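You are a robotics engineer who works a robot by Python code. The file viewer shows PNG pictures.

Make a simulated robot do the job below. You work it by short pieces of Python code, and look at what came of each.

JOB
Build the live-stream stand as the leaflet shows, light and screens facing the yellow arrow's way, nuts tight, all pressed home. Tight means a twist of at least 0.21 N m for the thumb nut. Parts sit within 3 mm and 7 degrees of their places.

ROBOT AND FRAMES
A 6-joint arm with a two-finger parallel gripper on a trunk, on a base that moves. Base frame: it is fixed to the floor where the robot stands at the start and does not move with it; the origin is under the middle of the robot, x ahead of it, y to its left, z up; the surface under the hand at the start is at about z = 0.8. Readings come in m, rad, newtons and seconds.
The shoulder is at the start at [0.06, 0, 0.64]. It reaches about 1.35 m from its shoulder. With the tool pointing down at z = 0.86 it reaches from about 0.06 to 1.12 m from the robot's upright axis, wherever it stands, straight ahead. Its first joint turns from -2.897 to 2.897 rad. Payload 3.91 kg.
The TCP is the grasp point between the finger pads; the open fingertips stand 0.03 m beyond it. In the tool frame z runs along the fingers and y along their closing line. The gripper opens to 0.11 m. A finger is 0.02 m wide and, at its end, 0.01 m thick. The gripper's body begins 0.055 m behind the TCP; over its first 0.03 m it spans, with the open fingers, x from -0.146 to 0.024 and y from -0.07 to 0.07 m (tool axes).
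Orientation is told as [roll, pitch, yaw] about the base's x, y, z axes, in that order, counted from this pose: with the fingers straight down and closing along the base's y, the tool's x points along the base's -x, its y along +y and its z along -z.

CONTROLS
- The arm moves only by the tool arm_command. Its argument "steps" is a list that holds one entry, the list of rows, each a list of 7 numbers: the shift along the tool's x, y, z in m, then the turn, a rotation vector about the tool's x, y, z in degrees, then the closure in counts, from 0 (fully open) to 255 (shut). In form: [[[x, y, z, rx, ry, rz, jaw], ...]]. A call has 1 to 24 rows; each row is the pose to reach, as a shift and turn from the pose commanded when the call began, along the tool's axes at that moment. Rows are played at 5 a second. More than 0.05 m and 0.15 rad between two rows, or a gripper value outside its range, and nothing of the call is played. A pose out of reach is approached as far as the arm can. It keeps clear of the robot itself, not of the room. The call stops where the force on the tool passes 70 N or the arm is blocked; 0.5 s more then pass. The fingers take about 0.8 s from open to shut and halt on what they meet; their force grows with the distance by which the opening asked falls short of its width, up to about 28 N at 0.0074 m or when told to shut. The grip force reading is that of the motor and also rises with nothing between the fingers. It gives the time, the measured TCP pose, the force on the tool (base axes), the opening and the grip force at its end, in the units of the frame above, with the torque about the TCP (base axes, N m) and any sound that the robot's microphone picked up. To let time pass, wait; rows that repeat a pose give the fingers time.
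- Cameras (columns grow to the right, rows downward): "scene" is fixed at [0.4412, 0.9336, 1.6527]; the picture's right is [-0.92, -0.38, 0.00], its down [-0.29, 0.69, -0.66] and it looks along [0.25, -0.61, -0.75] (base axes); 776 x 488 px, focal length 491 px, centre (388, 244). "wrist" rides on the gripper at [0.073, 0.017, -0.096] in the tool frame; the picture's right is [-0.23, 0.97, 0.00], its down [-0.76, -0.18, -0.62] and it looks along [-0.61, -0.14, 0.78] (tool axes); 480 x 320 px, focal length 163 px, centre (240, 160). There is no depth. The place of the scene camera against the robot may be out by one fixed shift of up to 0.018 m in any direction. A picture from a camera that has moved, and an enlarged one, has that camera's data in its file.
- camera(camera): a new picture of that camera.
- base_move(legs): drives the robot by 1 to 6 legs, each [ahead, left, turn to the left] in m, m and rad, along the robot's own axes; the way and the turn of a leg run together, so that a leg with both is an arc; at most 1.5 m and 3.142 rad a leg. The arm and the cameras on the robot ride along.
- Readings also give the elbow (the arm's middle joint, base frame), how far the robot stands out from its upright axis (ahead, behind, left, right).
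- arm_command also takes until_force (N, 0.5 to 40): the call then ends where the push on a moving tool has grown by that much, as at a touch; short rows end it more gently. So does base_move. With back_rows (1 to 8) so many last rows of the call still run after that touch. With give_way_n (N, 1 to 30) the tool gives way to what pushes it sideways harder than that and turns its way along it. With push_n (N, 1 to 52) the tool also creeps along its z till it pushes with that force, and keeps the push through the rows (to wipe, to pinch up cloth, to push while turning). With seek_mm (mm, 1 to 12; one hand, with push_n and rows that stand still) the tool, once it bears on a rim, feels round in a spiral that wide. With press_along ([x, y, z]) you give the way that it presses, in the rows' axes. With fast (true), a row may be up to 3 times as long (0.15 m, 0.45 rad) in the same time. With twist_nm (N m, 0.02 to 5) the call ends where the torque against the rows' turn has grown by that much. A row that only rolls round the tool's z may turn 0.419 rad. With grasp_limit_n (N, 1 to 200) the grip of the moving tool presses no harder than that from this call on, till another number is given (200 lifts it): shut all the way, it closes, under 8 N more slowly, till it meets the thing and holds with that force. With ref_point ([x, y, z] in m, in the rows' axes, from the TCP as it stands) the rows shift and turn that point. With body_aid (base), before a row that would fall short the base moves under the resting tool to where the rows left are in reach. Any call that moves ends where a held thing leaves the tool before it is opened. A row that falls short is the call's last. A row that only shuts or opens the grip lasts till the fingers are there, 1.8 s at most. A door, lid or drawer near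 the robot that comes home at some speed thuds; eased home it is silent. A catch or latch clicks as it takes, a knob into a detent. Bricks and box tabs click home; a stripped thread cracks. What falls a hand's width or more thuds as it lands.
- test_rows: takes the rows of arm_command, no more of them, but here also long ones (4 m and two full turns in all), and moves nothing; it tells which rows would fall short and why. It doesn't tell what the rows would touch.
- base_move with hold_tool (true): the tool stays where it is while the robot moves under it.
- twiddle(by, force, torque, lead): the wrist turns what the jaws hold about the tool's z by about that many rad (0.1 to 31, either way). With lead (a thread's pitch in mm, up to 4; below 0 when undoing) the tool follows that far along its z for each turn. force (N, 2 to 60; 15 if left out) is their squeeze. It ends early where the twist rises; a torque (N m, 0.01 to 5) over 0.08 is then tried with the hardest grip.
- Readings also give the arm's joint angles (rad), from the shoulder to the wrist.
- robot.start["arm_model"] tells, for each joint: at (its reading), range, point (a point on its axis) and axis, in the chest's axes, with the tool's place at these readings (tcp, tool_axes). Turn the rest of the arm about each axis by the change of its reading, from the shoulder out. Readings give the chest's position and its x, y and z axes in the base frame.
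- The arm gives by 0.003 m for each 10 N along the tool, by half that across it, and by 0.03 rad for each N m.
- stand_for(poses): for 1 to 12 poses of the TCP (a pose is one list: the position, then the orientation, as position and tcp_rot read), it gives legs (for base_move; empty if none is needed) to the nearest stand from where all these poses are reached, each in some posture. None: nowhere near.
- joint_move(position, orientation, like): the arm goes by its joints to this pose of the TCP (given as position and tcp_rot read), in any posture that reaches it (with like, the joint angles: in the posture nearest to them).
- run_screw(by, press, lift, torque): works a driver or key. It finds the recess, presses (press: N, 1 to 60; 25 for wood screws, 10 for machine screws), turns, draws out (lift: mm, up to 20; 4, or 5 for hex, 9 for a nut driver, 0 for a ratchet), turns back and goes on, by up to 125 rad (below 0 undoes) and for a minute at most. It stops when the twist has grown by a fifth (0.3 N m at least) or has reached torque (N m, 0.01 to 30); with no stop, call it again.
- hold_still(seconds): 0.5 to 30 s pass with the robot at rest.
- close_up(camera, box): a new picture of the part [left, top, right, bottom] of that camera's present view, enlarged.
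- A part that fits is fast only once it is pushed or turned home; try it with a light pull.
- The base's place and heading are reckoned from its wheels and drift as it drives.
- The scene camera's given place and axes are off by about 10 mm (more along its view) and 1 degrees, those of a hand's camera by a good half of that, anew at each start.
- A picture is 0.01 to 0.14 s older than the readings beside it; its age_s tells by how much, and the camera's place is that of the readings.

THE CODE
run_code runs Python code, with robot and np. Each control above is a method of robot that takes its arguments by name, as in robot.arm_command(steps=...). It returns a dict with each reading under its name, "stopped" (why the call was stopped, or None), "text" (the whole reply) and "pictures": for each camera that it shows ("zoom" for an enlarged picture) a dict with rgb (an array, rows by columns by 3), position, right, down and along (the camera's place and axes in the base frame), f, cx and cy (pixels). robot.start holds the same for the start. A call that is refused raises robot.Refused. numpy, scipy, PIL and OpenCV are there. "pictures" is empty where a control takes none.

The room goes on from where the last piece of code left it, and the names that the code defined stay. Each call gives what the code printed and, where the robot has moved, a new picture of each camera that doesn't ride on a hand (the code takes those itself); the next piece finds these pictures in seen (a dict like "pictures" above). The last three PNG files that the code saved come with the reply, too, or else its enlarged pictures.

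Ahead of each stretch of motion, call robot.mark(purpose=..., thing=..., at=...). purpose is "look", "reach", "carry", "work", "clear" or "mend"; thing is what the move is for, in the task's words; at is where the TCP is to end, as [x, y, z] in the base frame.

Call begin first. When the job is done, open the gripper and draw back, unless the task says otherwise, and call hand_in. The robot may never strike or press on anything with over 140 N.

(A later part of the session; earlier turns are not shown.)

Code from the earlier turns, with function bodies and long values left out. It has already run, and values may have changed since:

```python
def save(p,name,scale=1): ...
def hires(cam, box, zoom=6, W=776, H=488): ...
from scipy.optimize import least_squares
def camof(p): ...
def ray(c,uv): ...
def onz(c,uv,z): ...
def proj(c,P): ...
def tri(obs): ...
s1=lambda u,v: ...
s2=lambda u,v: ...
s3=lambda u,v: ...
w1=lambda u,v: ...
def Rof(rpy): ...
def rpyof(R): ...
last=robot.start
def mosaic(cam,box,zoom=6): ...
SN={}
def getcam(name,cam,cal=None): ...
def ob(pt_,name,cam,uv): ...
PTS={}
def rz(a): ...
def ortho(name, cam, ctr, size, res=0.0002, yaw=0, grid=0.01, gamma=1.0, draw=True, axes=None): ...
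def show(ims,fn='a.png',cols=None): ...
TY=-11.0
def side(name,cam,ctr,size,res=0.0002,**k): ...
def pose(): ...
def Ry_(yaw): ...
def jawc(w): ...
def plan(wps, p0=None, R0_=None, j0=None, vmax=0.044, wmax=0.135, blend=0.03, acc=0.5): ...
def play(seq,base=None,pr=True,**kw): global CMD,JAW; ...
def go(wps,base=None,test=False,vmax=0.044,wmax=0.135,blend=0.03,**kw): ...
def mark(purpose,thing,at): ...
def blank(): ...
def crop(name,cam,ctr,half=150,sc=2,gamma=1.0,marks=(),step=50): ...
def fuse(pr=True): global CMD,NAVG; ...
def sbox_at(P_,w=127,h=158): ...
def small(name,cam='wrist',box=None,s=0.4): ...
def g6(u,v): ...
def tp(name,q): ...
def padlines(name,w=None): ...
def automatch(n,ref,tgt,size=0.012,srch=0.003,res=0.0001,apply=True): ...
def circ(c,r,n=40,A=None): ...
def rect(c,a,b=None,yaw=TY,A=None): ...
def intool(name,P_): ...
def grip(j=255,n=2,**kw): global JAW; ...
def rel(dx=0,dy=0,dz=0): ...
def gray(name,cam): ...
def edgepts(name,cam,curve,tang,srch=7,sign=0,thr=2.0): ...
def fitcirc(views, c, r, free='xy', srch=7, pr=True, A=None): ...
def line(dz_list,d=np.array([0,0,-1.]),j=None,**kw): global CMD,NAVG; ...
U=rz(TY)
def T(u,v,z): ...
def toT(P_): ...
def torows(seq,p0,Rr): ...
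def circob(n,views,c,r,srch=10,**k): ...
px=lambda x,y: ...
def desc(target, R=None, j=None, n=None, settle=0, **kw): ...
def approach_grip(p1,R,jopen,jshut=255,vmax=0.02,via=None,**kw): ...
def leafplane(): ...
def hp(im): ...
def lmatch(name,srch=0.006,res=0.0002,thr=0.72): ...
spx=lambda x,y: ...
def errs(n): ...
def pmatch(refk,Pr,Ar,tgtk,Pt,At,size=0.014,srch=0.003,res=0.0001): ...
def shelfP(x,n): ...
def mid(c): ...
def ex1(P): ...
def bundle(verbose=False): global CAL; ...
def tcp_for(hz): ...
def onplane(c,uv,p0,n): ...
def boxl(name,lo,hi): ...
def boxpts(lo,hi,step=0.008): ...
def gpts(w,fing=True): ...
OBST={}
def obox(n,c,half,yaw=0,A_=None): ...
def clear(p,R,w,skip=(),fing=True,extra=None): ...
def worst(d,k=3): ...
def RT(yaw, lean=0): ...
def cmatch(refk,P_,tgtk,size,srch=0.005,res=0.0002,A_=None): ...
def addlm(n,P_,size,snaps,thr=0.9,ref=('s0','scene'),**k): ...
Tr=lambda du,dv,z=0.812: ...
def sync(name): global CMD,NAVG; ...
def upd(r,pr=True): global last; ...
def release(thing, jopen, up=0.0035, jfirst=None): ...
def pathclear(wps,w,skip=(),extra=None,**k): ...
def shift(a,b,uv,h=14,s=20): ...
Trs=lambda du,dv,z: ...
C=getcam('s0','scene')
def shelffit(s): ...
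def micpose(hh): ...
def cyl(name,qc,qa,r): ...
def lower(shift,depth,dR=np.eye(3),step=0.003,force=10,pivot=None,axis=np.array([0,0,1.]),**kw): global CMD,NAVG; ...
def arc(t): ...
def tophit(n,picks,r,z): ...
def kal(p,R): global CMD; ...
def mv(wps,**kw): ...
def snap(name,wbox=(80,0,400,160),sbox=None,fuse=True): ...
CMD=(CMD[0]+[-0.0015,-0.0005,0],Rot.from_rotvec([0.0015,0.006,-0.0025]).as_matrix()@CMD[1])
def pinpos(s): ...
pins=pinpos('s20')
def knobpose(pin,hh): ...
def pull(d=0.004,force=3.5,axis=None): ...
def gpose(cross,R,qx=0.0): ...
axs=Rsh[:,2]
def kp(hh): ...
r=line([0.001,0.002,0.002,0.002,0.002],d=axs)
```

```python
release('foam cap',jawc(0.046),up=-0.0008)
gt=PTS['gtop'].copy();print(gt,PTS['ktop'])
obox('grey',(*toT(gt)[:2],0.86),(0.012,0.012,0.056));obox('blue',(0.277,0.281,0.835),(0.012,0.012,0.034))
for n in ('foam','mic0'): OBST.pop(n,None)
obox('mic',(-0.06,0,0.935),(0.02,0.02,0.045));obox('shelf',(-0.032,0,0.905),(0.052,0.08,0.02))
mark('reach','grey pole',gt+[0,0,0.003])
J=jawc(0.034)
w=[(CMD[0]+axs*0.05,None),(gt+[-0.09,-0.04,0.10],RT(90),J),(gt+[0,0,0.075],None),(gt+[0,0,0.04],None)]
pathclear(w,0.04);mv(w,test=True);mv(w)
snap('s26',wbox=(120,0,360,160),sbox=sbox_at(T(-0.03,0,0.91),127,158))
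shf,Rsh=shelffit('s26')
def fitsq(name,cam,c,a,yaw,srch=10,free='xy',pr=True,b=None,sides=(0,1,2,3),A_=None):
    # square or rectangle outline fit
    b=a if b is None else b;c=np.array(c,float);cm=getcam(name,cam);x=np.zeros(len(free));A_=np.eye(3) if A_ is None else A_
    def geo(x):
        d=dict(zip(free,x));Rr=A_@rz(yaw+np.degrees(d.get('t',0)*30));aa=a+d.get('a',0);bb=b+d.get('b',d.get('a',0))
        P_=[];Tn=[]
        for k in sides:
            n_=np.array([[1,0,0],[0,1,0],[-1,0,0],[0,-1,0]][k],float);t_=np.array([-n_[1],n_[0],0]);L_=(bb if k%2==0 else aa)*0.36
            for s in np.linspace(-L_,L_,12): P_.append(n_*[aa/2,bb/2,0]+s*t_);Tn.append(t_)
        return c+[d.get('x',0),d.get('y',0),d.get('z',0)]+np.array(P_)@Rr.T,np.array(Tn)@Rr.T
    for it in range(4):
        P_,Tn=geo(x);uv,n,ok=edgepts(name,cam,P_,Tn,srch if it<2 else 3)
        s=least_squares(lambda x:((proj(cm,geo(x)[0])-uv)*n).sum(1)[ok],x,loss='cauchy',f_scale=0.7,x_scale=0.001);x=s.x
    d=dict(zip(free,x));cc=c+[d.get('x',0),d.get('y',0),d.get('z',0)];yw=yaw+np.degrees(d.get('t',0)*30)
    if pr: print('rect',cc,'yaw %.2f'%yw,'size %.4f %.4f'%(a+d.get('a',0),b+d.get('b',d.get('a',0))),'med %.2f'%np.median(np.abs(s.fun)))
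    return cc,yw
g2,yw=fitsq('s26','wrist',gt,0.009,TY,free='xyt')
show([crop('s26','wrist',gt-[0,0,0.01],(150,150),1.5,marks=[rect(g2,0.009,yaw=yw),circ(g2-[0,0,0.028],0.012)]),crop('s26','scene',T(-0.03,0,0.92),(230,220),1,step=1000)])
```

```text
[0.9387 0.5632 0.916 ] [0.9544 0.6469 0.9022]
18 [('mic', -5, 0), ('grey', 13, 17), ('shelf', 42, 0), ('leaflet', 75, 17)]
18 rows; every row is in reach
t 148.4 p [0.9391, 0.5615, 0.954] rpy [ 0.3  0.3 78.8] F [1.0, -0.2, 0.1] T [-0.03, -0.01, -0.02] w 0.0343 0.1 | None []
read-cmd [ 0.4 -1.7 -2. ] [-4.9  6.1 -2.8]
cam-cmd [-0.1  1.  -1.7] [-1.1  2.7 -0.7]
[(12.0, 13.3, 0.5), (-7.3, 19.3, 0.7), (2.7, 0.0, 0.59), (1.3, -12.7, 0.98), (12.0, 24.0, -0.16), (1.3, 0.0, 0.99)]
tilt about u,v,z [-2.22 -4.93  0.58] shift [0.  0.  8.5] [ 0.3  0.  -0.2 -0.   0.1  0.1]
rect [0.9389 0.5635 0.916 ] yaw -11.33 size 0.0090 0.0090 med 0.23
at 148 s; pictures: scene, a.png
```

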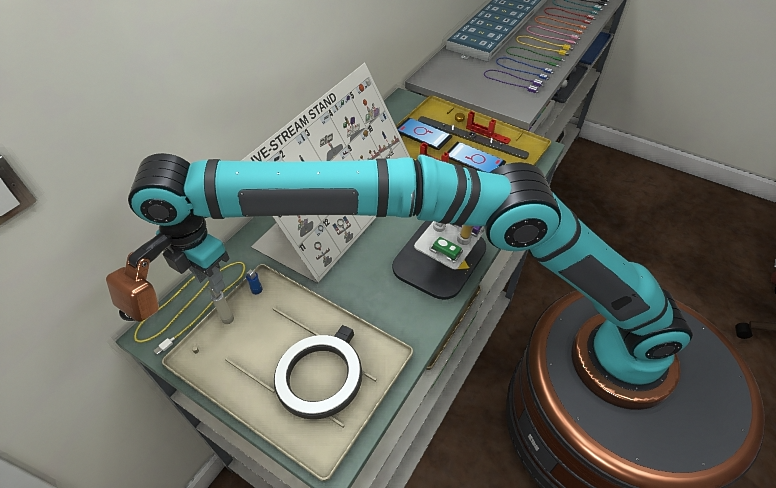

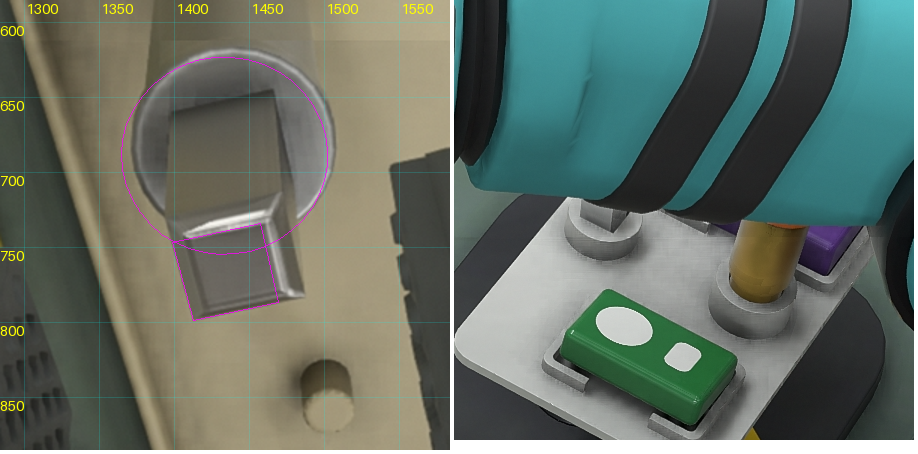

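```python
sh,_=fitcirc([('s26','wrist',-130,130)],gt-[0,0,0.028],0.012,'xy',srch=9)
p1=sh+[0,0,0.0315]
approach_grip(p1,RT(90),J,via=p1+[0,0,0.02],vmax=0.015)
assert 0.008<last['gripper_width']<0.014
OBST.pop('grey')
mark('carry','grey pole',T(0,0,0.904+0.1155))
w=[(p1+[0,0,0.05],None),(p1+[-0.08,-0.03,0.125],None),(T(0.0,0.0,1.075),RT(0)),(T(0,0,1.039),None)]
pole=boxpts([-0.012,-0.012,0.03],[0.012,0.012,0.116])
pathclear(w,0.012,extra=pole);mv(w,test=True);mv(w)
snap('s27',wbox=(160,0,320,160),sbox=sbox_at(T(-0.02,0,0.93),127,158))
zax=np.array([0,0,1.])
mk=[rect(T(0,0,0.918),0.009),circ(T(0,0,0.905),0.013,A=Rsh),cyl('s27',np.array([0,0,0.1155]),zax,0.012),cyl('s27',np.array([0,0,0.0315]),zax,0.012),cyl('s27',np.array([0,0,0.098]),zax,0.012)]
show([crop('s27','wrist',T(0,0,0.94),(200,260),1.2,marks=mk),crop('s27','scene',T(-0.015,0,0.94),(150,150),2.1,marks=mk)])
```

```text
circle [0.9378 0.563  0.888 ] r 0.0120 med res 1.29 n 67
t 150.7 p [0.9384, 0.5628, 0.9191] rpy [-0.1 -0.3 79.4] F [-0.9, 0.6, -0.4] T [0.01, -0.01, 0.0] w 0.0113 28.1 | None ['mean force: [-0.04, -0.04, -0.11]']
18 [('shelf', -2, 17), ('table', 17, 0), ('mic', 28, 17), ('blue', 49, 2)]
18 rows; every row is in reach
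t 155.3 p [0.5975, 0.2511, 1.0376] rpy [  0.3  -0.4 -10.7] F [-0.2, 0.9, 0.0] T [-0.02, -0.01, 0.01] w 0.0113 27.9 | None []
read-cmd [-1.5 -2.  -1.4] [ 3.6 -7.8  6. ]
cam-cmd [-0.9  0.4  0.2] [0.2 0.9 0.7]
at 155 s; pictures: scene, a.png
```

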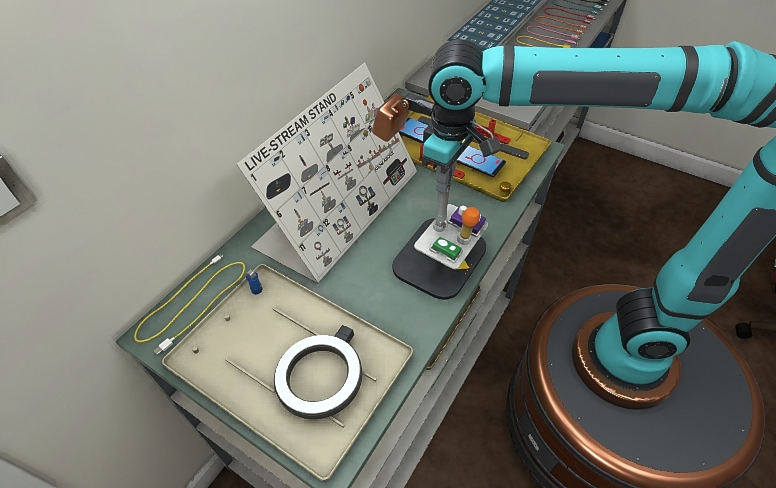

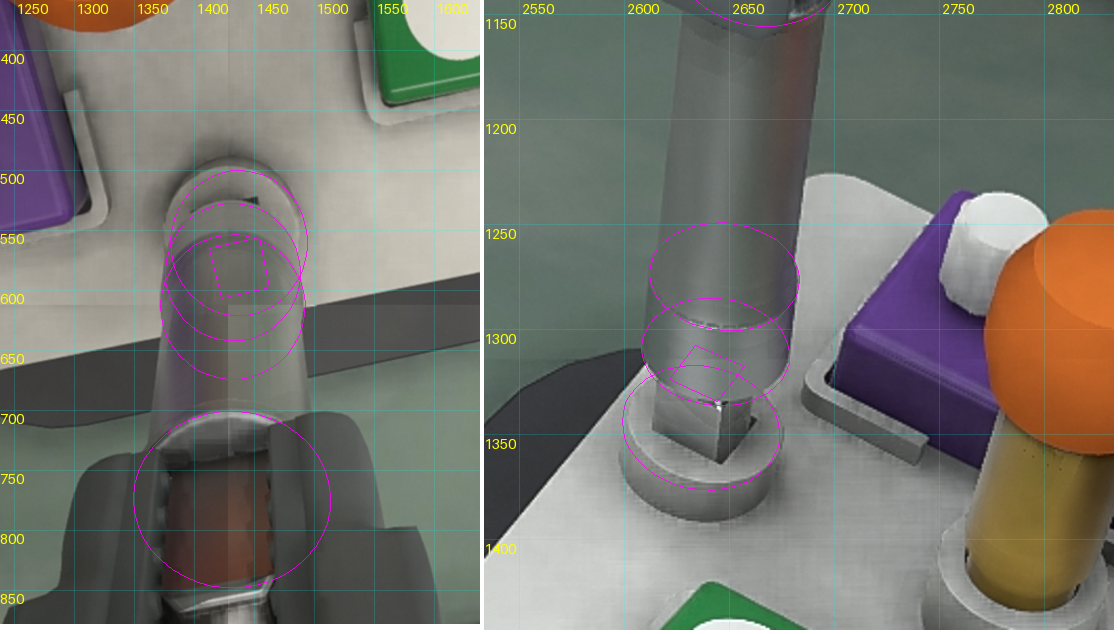

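```python
pb=tp('s27',[0,0,0.1155]);a,_=fitcirc([('s27','scene',-80,80)],tp('s27',[0,0,0.098]),0.012,'xy',srch=3)
dv=T(0,0,0.92)-C['p'];dv[2]=0;dv/=np.linalg.norm(dv);lat0=np.array([-dv[1],dv[0],0])
pb=pb+lat0*((a-tp('s27',[0,0,0.098]))@lat0)
print(toT(pb))
sft=(T(0,0,pb[2])-pb)+U@[0,-0.0003,0]
r=lower(sft,0.030,dR=RT(0)@CMD[1].T,pivot=pb,force=24)
SN['s28']={'scene':mosaic('scene',sbox_at(T(-0.02,0,0.93),127,158))[0]}
shf,Rsh=shelffit('s28');show(crop('s28','scene',T(-0.03,0,0.92),(230,220),1,step=1000))
```

```text
circle [0.5983 0.2517 0.94  ] r 0.0120 med res 0.48 n 42
[-0.0004 -0.0011  0.9225]
t 158.5 p [0.6001, 0.253, 1.0182] rpy [ -0.1  -0.1 -11.2] F [-4.5, -0.8, -0.5] T [0.0, 0.04, 0.0] w 0.0113 27.9 | stopped in row 13: the force on the tool changed by as much as was asked; the commanded po ['heard: snap']
went down 19.8 mm
[(-1.3, 4.3, 0.53), (0.0, 6.7, 0.85), (-4.3, 2.0, 0.74), (-3.0, -4.0, 1.0), (1.7, 1.3, 0.99), (-4.7, 1.7, 0.98)]
tilt about u,v,z [ 0.55 -1.1  -0.74] shift [0.1 0.1 0.2] [-0.3  0.1  0.2 -0.4  0.4  0.1  0.4 -0.  -0.2  0.2  0.3  0.2]
at 159 s; pictures: scene, a.png
```

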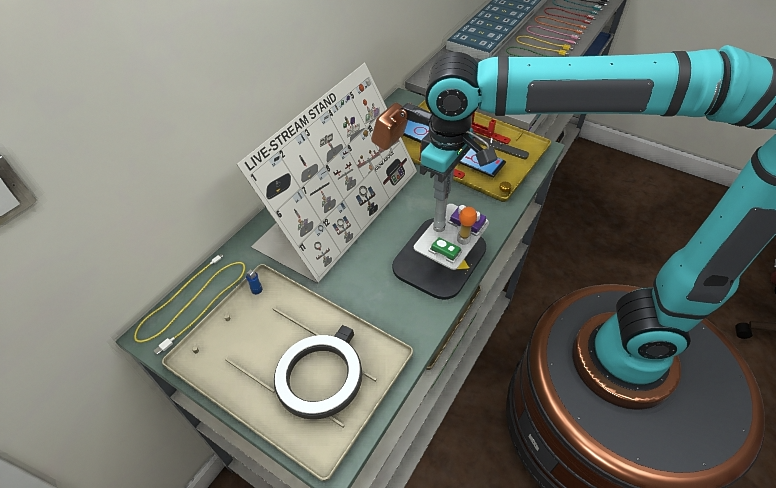

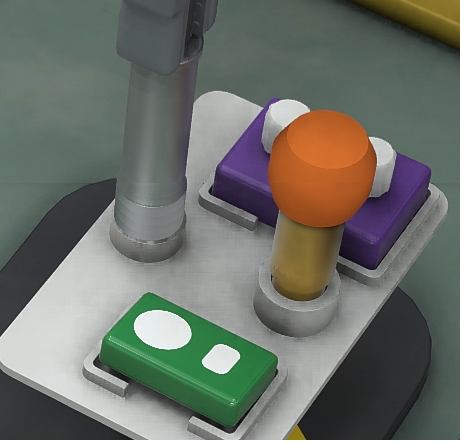

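```python
mark('work','grey pole',CMD[0])
r=line([0.001,0.002,0.002,0.002],d=np.array([-0.35,0,1.]))
bh=tri([(C,np.array(s1(786,437))*6),(getcam('s9','wrist'),(2484,676)),(getcam('s1','wrist'),(586,974))]);print(toT(bh[0]),bh[1]);bh=bh[0]
for nm,a,b in (('stud front',(963,481),(1072,414)),('pin front',(1048,526),(987,436))):
    p_,e=tri([(C,np.array(s1(*a))*6),(getcam('s9','wrist'),np.array(b)*2)]);print(nm,toT(p_),e)
show([ortho('s9','wrist',bh+U@[-0.04,0,-0.006],(0.16,0.06),res=0.00015,yaw=TY),ortho('s0','scene',bh+[0,0,-0.006],(0.34,0.06),res=0.00025,yaw=TY),side('s0','scene',bh+U@[-0.045,0,-0.005],(0.13,0.05),res=0.00013,grid=0.005)],cols=1)
```

```text
t 159.4 p [0.5978, 0.2537, 1.0193] rpy [ -0.1  -0.3 -11.2] F [1.7, -0.7, -5.9] T [-0.12, -0.17, -0.01] w 0.0113 28.0 | None ['mean force: [0.81, -0.95, -4.59]']
[ 0.1206 -0.4222  0.8155] [0.0011 0.001  0.0019]
stud front [ 0.0623 -0.4206  0.8248] [0.0002 0.0002]
pin front [ 0.0339 -0.421   0.8198] [0.0001 0.0001]
at 159 s; pictures: scene, a.png
```

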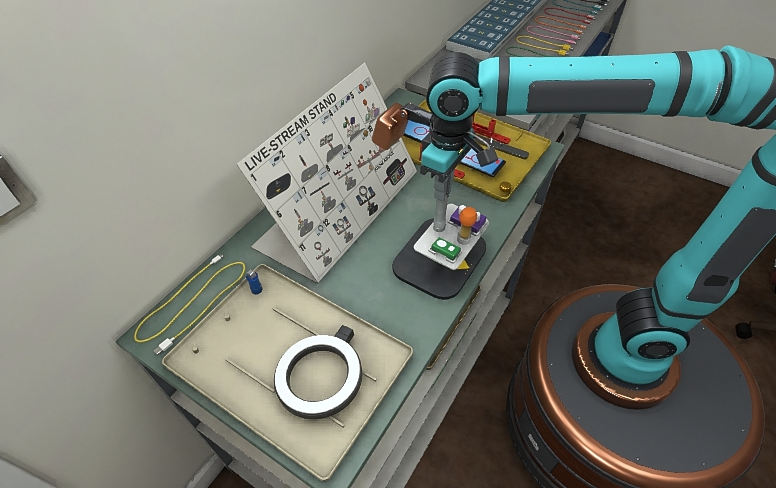

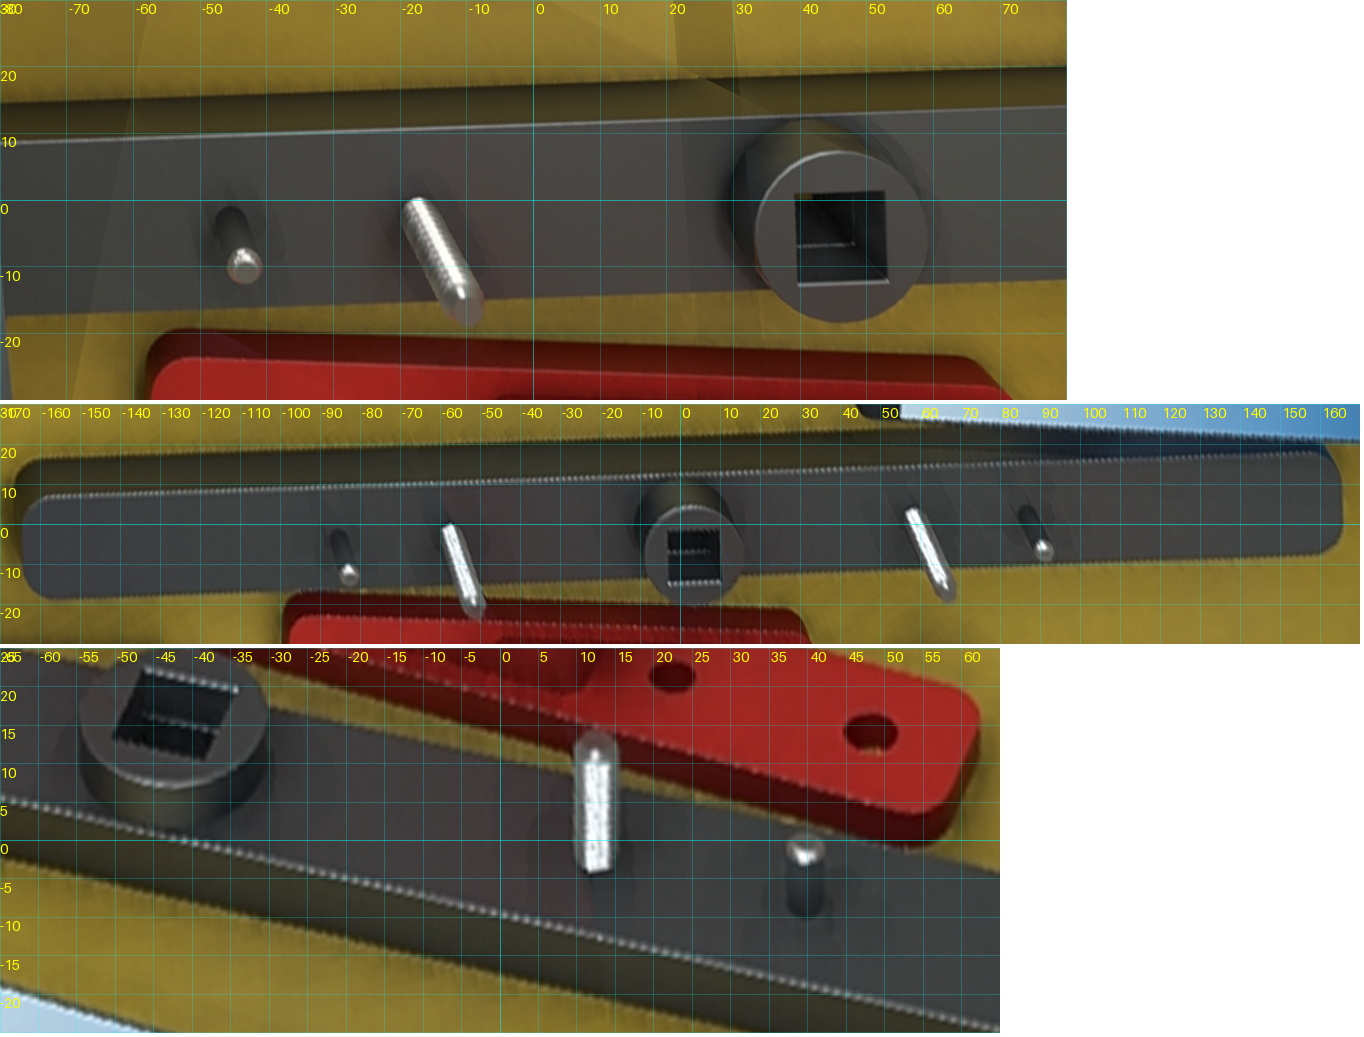

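```python
release('grey pole',jawc(0.034),up=-0.0015)
bh=T(0.1205,-0.420,0.8175)
obox('pole',(0,0,0.91),(0.012,0.012,0.106))
obox('hold2',(0.112,-0.4615,0.812),(0.04,0.008,0.008),-1.6);obox('h2p1',(0.078,-0.460,0.83),(0.006,0.008,0.023),-1.6);obox('h2p2',(0.146,-0.462,0.83),(0.006,0.008,0.023),-1.6)
mark('reach','crossbar',bh+[0,0,0.018])
w=[(CMD[0]+[0,0,0.05],None),(bh+[0,0.08,0.19],RT(2)),(bh+[0,0,0.12],None),(bh+[0,0,0.05],None)]
pathclear(w,0.034);mv(w)
snap('s29',wbox=(120,0,360,160),sbox=sbox_at(T(-0.02,0,0.96),127,158))
g2,yw=fitsq('s29','wrist',bh,0.013,TY+2,free='xyt',srch=12)
pt_,_=fitcirc([('s29','scene',-100,100)],T(0,0,0.988),0.012,'xy',srch=5);print('pole top lateral',(pt_-T(0,0,0.988))@lat0,toT(pt_))
show([crop('s29','wrist',bh,(450,380),0.8,marks=[rect(g2,0.013,yaw=yw),circ(g2,0.0125),rect(g2-[0,0,0.006],0.33,0.026,yaw=TY+2)]),crop('s29','scene',T(-0.02,0,0.95),(200,250),1.2,step=1000,marks=[circ(T(0,0,0.988),0.012),rect(T(0,0,1.016),0.009)])])
```

```text
16 [('pole', 4, 0), ('h2p2', 8, 15), ('hold2', 19, 15), ('h2p1', 26, 15)]
t 164.7 p [0.636, -0.1838, 0.8681] rpy [ 0.  -0.2 -9.2] F [0.0, 0.6, 0.4] T [0.01, -0.04, -0.01] w 0.0341 0.1 | None []
read-cmd [-1.1 -1.6  0.6] [-0.5 -3.  -3.9]
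cam-cmd [1.3 0.3 2.2] [ 3.4  4.3 -1.2]
rect [ 0.6373 -0.1818  0.8175] yaw -8.73 size 0.0130 0.0130 med 0.34
circle [0.5986 0.2521 0.988 ] r 0.0120 med res 0.34 n 52
pole top lateral -0.0005387391605120317 [-0.0001 -0.001   0.988 ]
at 165 s; pictures: scene, a.png
```

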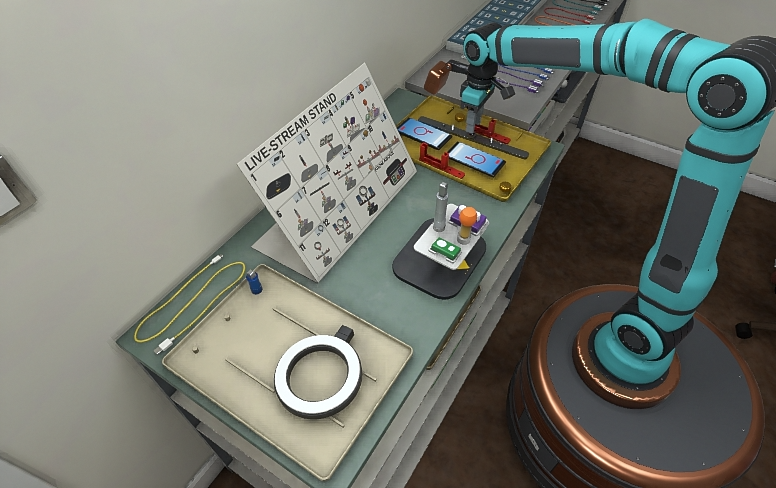

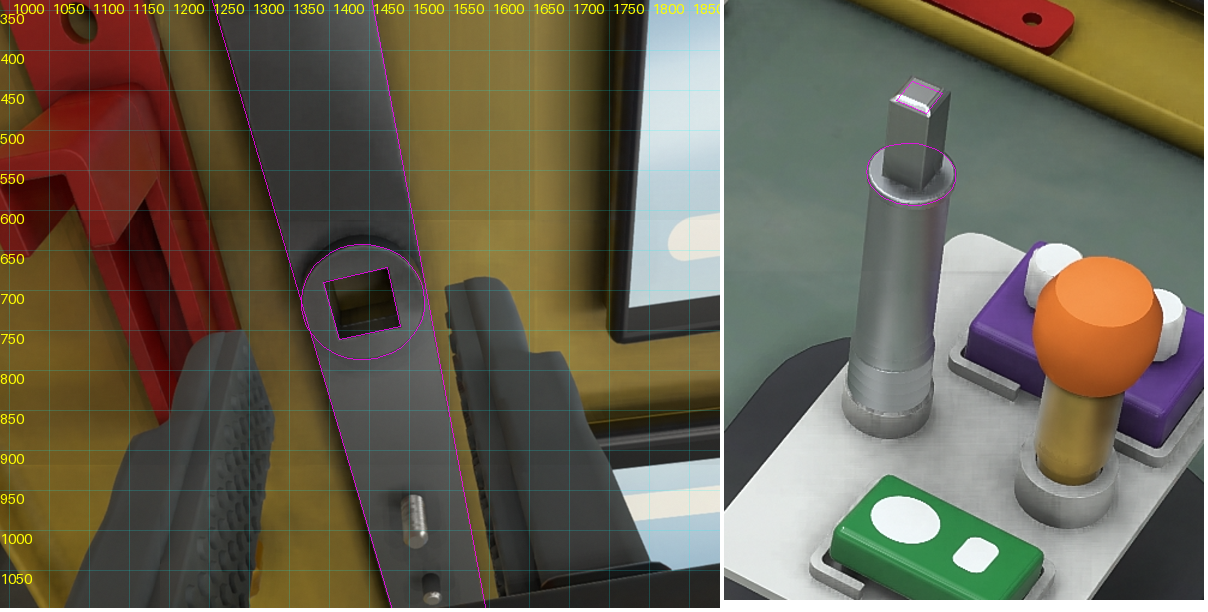

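```python
p1=np.r_[g2[:2],0.8360];J=jawc(0.034)
approach_grip(p1,RT(2),J,via=p1+[0,0,0.02],vmax=0.015)
assert 0.022<last['gripper_width']<0.028
barp=boxpts([-0.165,-0.013,0.018],[0.165,0.013,0.0325])
PT=T(-0.0003,-0.0005,0)
mark('carry','crossbar',PT+[0,0,1.020])
w=[(p1+[0,0,0.09],None),(T(0.05,-0.27,1.085),RT(-60)),(PT+[0,0,1.09],RT(-90)),(PT+[0,0,1.056],None)]
pathclear(w,0.026,extra=barp,skip=('table','hold2','phoneB'));mv(w)
snap('s30',wbox=(80,0,400,160),sbox=sbox_at(T(0,0,1.0),254,158))
hb=tp('s30',[0,0,0.0185])
mk=[rect(hb,0.013),circ(PT+[0,0,0.988],0.012),rect(PT+[0,0,1.016],0.009),rect(hb-[0,0,0.006],0.026,0.33),circ(T(0,0,0.922),0.012)]
show([crop('s30','wrist',(1440,520),(420,420),0.8,marks=mk),crop('s30','scene',hb-[0,0,0.02],(260,260),1.3,marks=mk)])
```

```text
t 166.6 p [0.6365, -0.1825, 0.8359] rpy [ 0.1 -0.1 -9.2] F [-1.4, -0.4, 0.7] T [0.0, -0.04, 0.04] w 0.0249 27.3 | None ['mean force: [-0.1, -0.29, 0.38]']
19 [('pole', 7, 18), ('h2p2', 9, 0), ('h2p1', 18, 0), ('phoneA', 26, 0)]
t 171.8 p [0.5981, 0.2526, 1.0528] rpy [   0.1   -0.3 -100.9] F [0.5, -0.3, -1.0] T [-0.02, -0.02, -0.01] w 0.0249 28.1 | None []
read-cmd [-0.5 -0.  -3.2] [-5.1 -0.   1.8]
cam-cmd [ 0.   1.5 -0.2] [-0.8 -1.3 -0.5]
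at 172 s; pictures: scene, a.png
```

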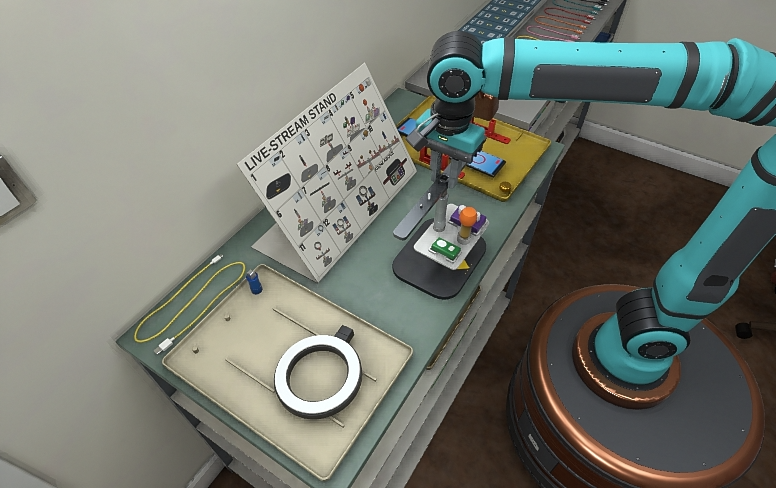

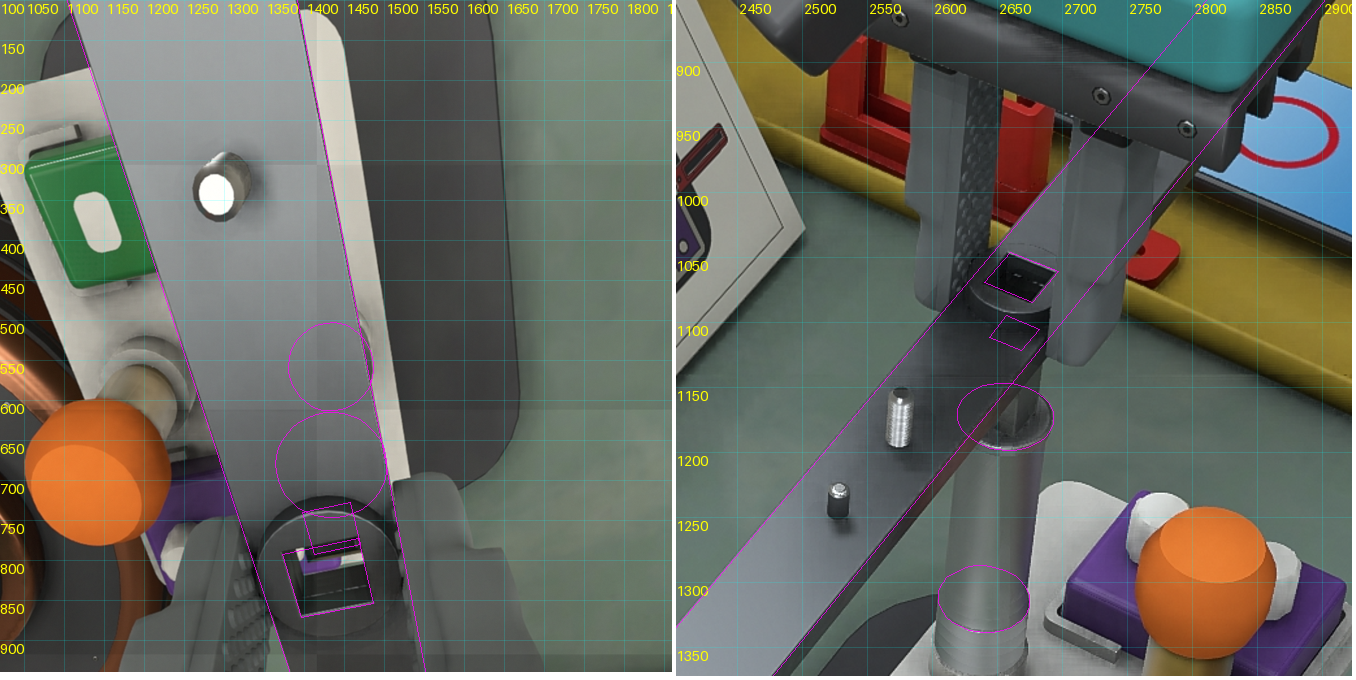

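```python
print(toT(hb))
sft=(PT+[0,0,hb[2]])-hb
r=lower(sft,0.044,dR=RT(-90)@CMD[1].T,pivot=hb,force=20,step=0.004)
if 'snap' in r['text']:
    mark('work','crossbar',CMD[0]);r=line([0.001,0.0018,0.0018,0.0018],d=np.array([0,0,1.]))
blank()
```

```text
[-0.0008 -0.      1.0348]
t 175.2 p [0.599, 0.2523, 1.0199] rpy [   0.3   -0.2 -101. ] F [0.0, -0.4, 1.1] T [0.0, -0.03, 0.0] w 0.0249 28.3 | stopped in row 15: the force on the tool changed by as much as was asked; the commanded po ['heard: snap']
went down 33.4 mm
t 176.0 p [0.5991, 0.2522, 1.0199] rpy [   0.3   -0.2 -101. ] F [-0.8, 0.5, -6.2] T [0.03, -0.01, 0.02] w 0.0249 27.4 | None ['mean force: [-0.8, -0.32, -5.3]']
at 176 s; pictures: scene, a.png
```

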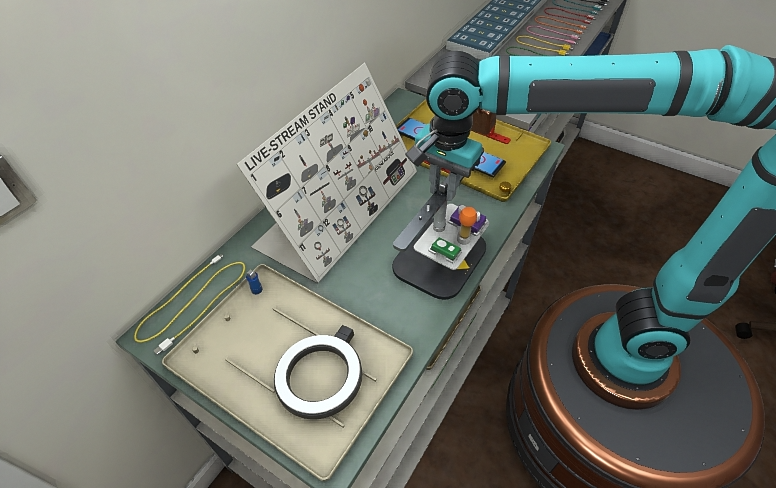

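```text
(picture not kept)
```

```python
for n,(du,dv) in dict(h1a=(-26,129.5),h1b=(2,128)).items():
    c_,r_=fitcirc([('s0','scene',-180,180)],Trs(du,dv,0.8077),0.003,'xyr',srch=4);PTS[n]=c_;print(n,toT(c_))
print(toT(PTS['h2a']),toT(PTS['h2b']))
show([ortho('s0','scene',PTS['h2a']+U@[0.06,0,0.044],(0.14,0.05),res=0.00015,yaw=TY-1.6,grid=0.005),ortho('s0','scene',PTS['h2a']+U@[0.06,0,0.0],(0.16,0.04),res=0.00015,yaw=TY-1.6,grid=0.005),
 ortho('s0','scene',PTS['h2a']+U@[0.06,0.007,0.02],(0.16,0.07),res=0.00015,axes=U@rz(-1.6)@np.array([[1,0,0],[0,0,-1],[0,1,0.]]),grid=0.005)],cols=1)
```

```text
circle [ 0.6242 -0.0226  0.8077] r 0.0034 med res 0.06 n 92
h1a [ 0.0774 -0.2657  0.8077]
circle [ 0.6514 -0.0292  0.8077] r 0.0029 med res 0.07 n 92
h1b [ 0.1053 -0.2671  0.8077]
[ 0.035  -0.4593  0.8073] [ 0.0632 -0.4601  0.8074]
at 176 s; pictures: a.png
```

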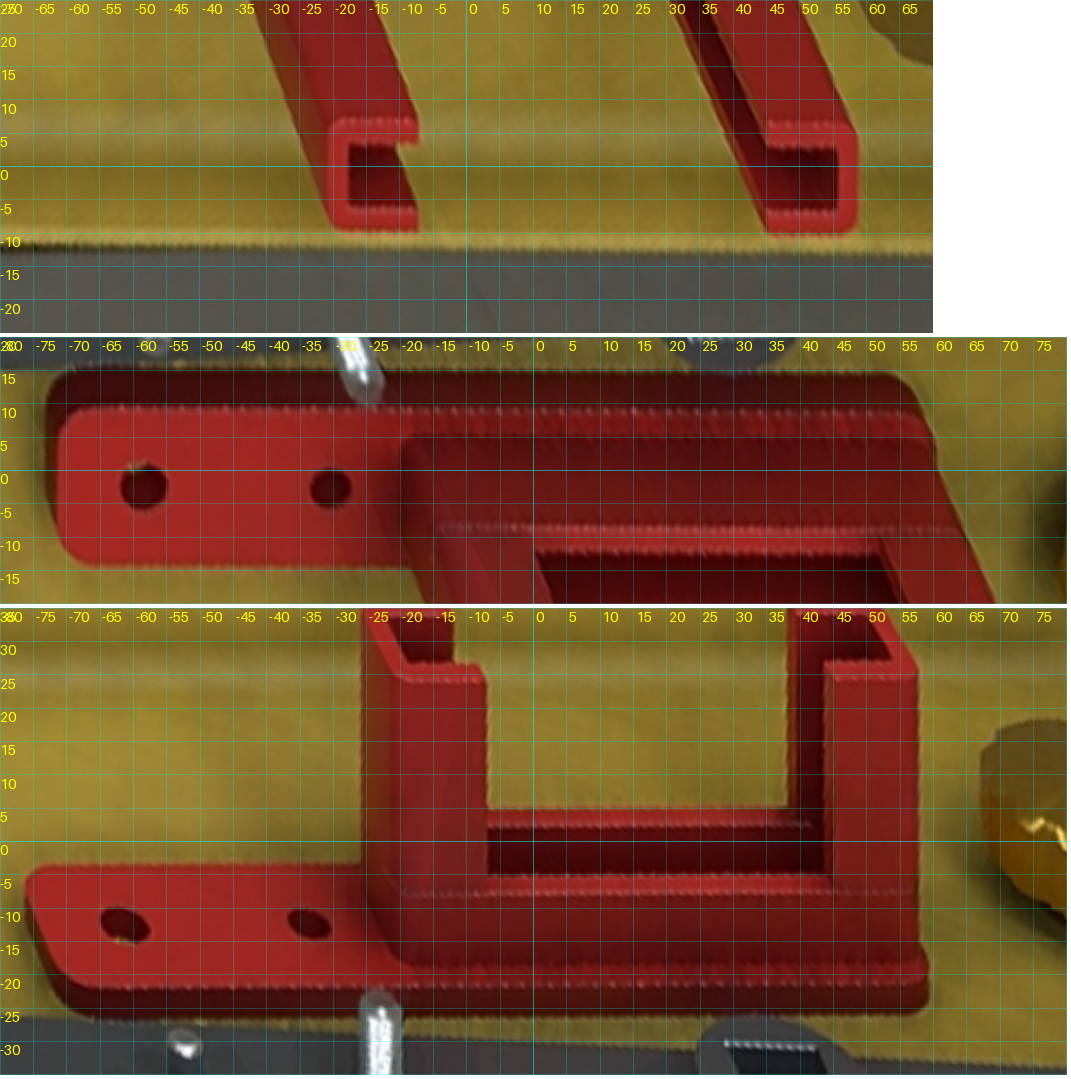

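```python
release('crossbar',jawc(0.036),up=-0.0015)
obox('bar',(0,0,0.998),(0.013,0.165,0.011))
def holderpost(a,b): d=(b-a)*[1,1,0];d/=np.linalg.norm(d);return a*[1,1,0]+d*0.0452,np.degrees(np.arctan2(d[1],d[0]))-TY
hp_,hy=holderpost(PTS['h2a'],PTS['h2b']);print(toT(hp_),hy)
mark('reach','phone holder',hp_+[0,0,0.862]);J=jawc(0.03)
w=[(CMD[0]+[0,0,0.055],None),(T(0.06,-0.30,1.06),RT(-20),J),(hp_+[0,0,0.96],RT(hy)),(hp_+[0,0,0.895],None)]
pathclear(w,0.034);mv(w)
snap('s31',wbox=(120,0,360,160),sbox=sbox_at(T(-0.0,0,0.98),254,230))
def holes(name,a,b,srch=12):
    a2,_=fitcirc([(name,'wrist',-180,180)],a,0.0035,'xy',srch=srch);b2,_=fitcirc([(name,'wrist',-180,180)],b+a2-a,0.003,'xy',srch=5);return a2,b2
ha,hb_=holes('s31',PTS['h2a']*[1,1,0]+[0,0,0.808],PTS['h2b']*[1,1,0]+[0,0,0.808]);hp_,hy=holderpost(ha,hb_);print(toT(hp_),hy,np.linalg.norm(ha-hb_))
BARC=PT+[0,0,0.996]
def barmarks(f=lambda P_:P_): return [f(rect(BARC,0.026,0.33))]+[f(circ(BARC+U@[0,s*0.058,0.015],0.003)) for s in (1,-1)]+[f(circ(BARC+U@[0,s*0.086,0.007],0.0025)) for s in (1,-1)]
show([crop('s31','wrist',ha+U@[0.03,0,0],(300,380),0.8,marks=[circ(ha,0.0035),circ(hb_,0.003),rect(hp_+[0,0,0.852],0.0135,0.016,yaw=TY+hy)]),crop('s31','scene',BARC,(380,400),0.9,step=1000,marks=barmarks())])
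```

```text
[ 0.0802 -0.4606  0.    ] -1.7264630959646556
18 [('bar', 4, 0), ('pole', 5, 0), ('h2p1', 15, 17), ('mic', 31, 0)]
t 181.7 p [0.5915, -0.214, 0.8955] rpy [  0.4  -0.3 -12.9] F [0.2, 0.4, 0.4] T [-0.02, -0.01, -0.02] w 0.0301 0.0 | None []
read-cmd [1.7 0.4 0.5] [ 5.5 -7.4 -3.9]
cam-cmd [ 1.7  1.1 -0.5] [ 2.  -0.1  2. ]
circle [ 0.5464 -0.2036  0.808 ] r 0.0035 med res 0.55 n 92
circle [ 0.5736 -0.2098  0.808 ] r 0.0030 med res 0.45 n 92
[ 0.0807 -0.4598  0.    ] -1.9005261034752667 0.0279415386425858
at 182 s; pictures: scene, a.png
```

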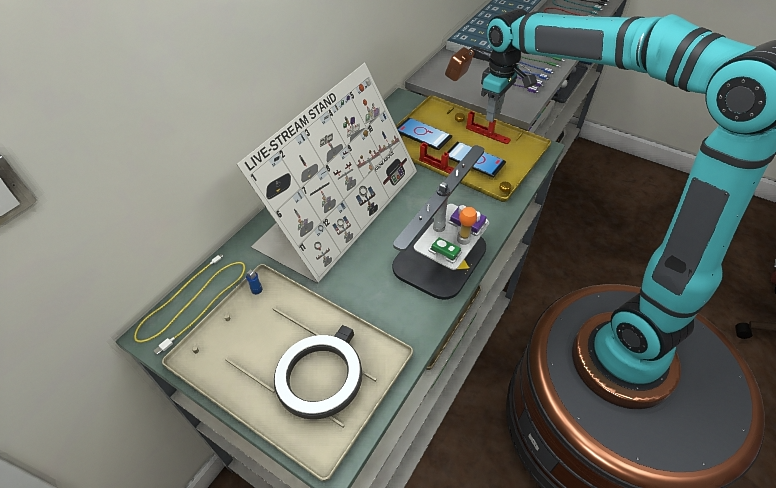

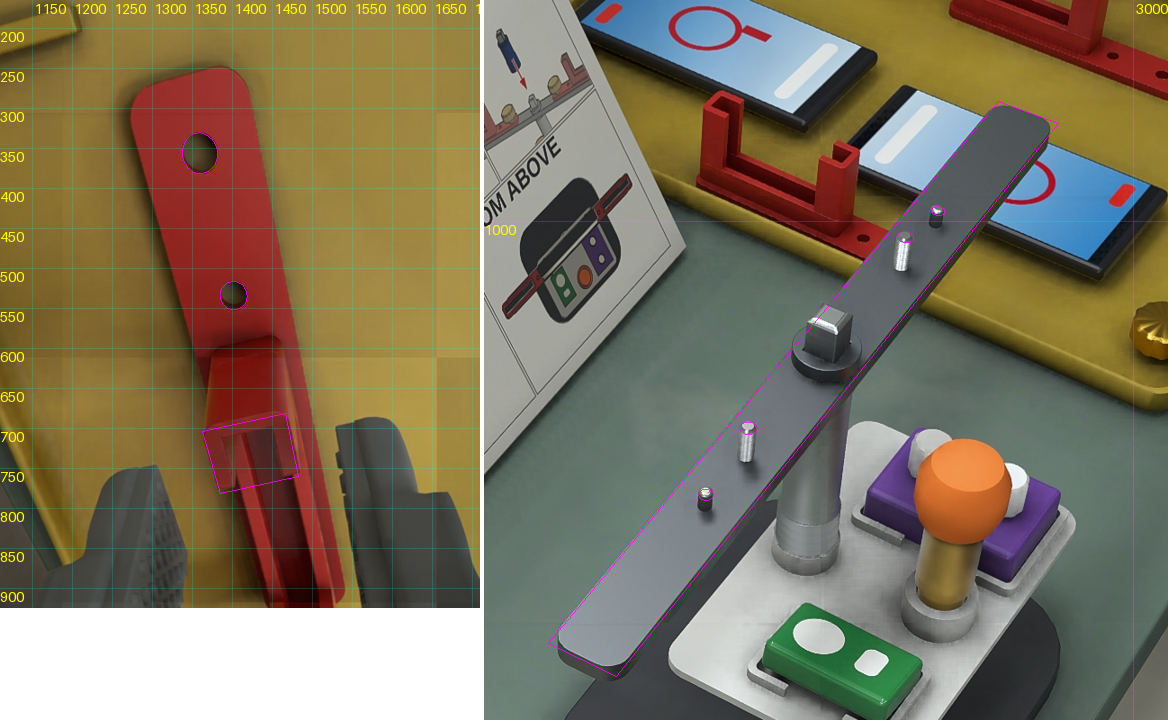

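```python
p1=hp_+[0,0,0.862]
approach_grip(p1,RT(hy),J,via=p1+[0,0,0.02],vmax=0.015)
assert 0.012<last['gripper_width']<0.018
for n in ('hold2','h2p1','h2p2'): OBST.pop(n,None)
holdp=np.vstack([boxpts([-0.072,-0.012,0.054],[0.058,0.012,0.058],0.006),boxpts([-0.072,-0.008,0.01],[0.007,0.008,0.054])])
hv=BARC+U@[0,-0.1032,0]
mark('carry','phone holder',hv+[0,0,0.058])
w=[(p1+[0,0,0.08],None),(T(0.03,-0.27,1.10),RT(-60)),(hv+[0,0,0.115],RT(-90)),(hv+[0,0,0.080],None)]
pathclear(w,0.016,extra=holdp,skip=('table',));mv(w)
snap('s32',wbox=(160,0,320,160),sbox=sbox_at(hv,127,158))
mk=barmarks()[1:]+[cyl('s32',np.array([0.0452,0,0.054]),zax,0.0035),cyl('s32',np.array([0.0172,0,0.054]),zax,0.003)]
show([crop('s32','wrist',(1390,430),(220,330),1.1,marks=mk),crop('s32','scene',hv+U@[0,0.02,0.02],(150,160),2.3,marks=mk)])
```

```text
t 183.7 p [0.5914, -0.2145, 0.8622] rpy [ -0.2  -0.4 -12.8] F [1.3, -0.2, 0.6] T [0.0, -0.05, -0.02] w 0.0157 27.8 | None ['mean force: [0.28, 0.05, 0.14]']
16 [('bar', 9, 15), ('pole', 34, 15), ('mic', 54, 15), ('phoneB', 66, 0)]
t 188.2 p [0.5773, 0.1532, 1.0755] rpy [  -0.2   -0.7 -100.8] F [0.5, 0.2, -0.6] T [0.01, -0.02, -0.03] w 0.0157 27.6 | None []
read-cmd [-1.6  1.9 -0.5] [-12.2   5.4   2.8]
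cam-cmd [-1.9  0.6 -0.8] [ 1.9 -1.8 -0.1]
at 188 s; pictures: scene, a.png
```

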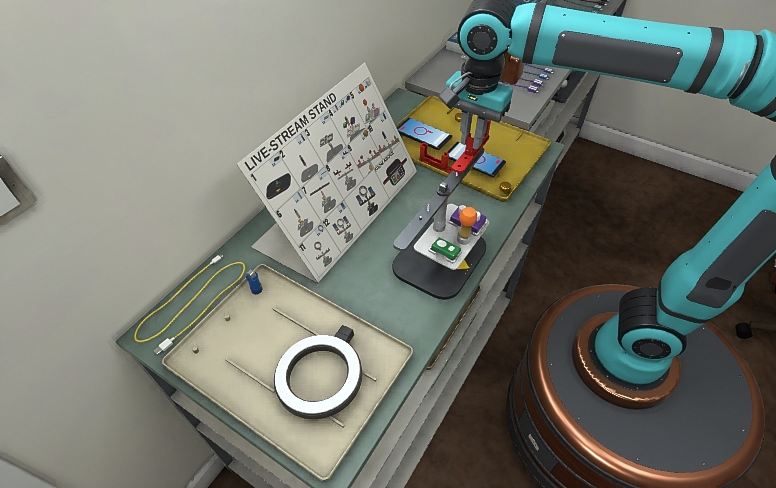

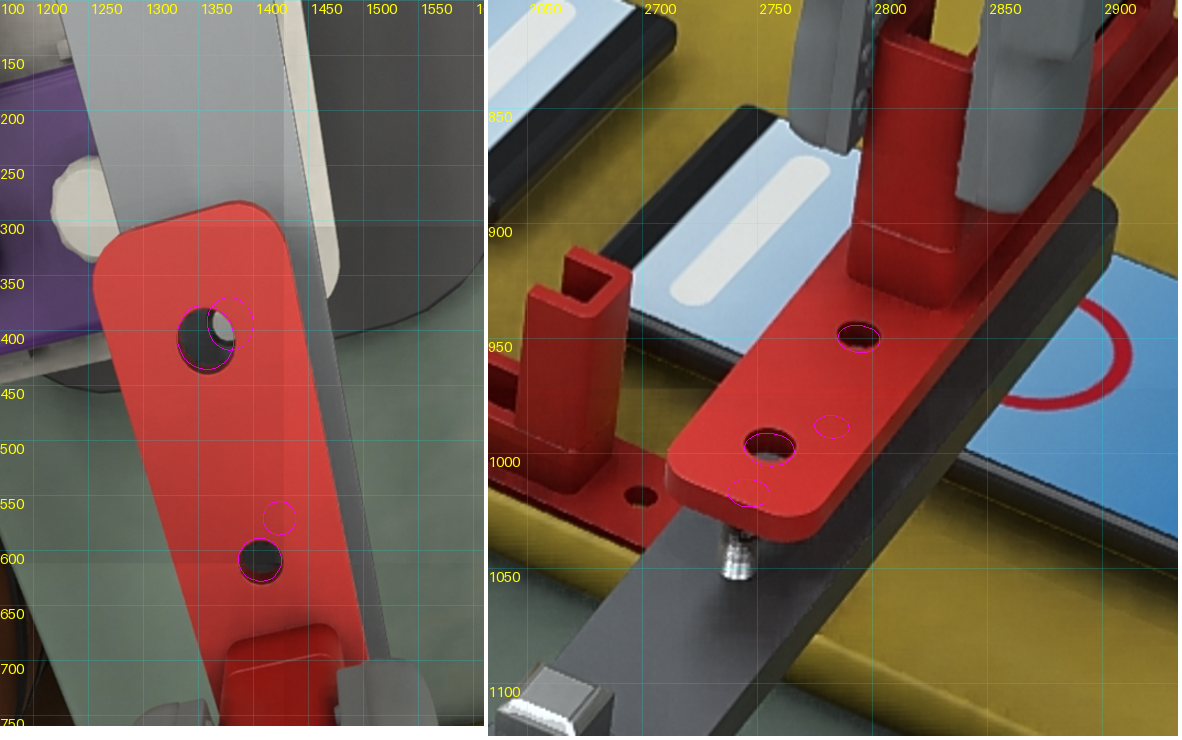

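```python
ha,hb_=holes('s32',tp('s32',[0.0452,0,0.054]),tp('s32',[0.0172,0,0.054]),srch=5)
d=ha-hb_;yw=np.degrees(np.arctan2(d[1],d[0]))-90;print('holder yaw',yw,'hand',np.degrees(rpyof(CMD[1])))
_,yb=fitsq('s32','wrist',BARC+U@[0,-0.035,0],0.026,TY,b=0.05,sides=(0,2),free='xt',srch=5)
tgt=BARC+U@[0,-0.058,0];sft=(tgt-ha)*[1,1,0];print(sft)
r=lower(sft,0.026,dR=RT(-90)@CMD[1].T,pivot=ha,force=5)
SN['s33']={'scene':mosaic('scene',sbox_at(T(0,0,0.99),254,230))[0]}
show([crop('s33','scene',BARC,(380,400),0.7,step=1000,marks=barmarks()),crop('s33','scene',hv+U@[0,0.03,0.0],(110,110),2.5,step=1000)])
```

```text
circle [0.585  0.1964 1.0208] r 0.0035 med res 0.74 n 92
circle [0.5798 0.169  1.0211] r 0.0030 med res 0.53 n 92
holder yaw -10.699558013542259 hand [  -0.1129   -0.5981 -100.8629]
rect [0.5918 0.2183 0.996 ] yaw -11.28 size 0.0260 0.0500 med 0.26
[ 0.0025 -0.0007 -0.    ]
t 190.8 p [0.579, 0.1514, 1.0539] rpy [  -0.2   -0.1 -100.8] F [-0.2, 1.6, 1.2] T [0.01, 0.09, 0.0] w 0.0157 28.3 | stopped in row 11: the force on the tool changed by as much as was asked; the commanded po []
went down 20.9 mm
at 191 s; pictures: scene, a.png
```

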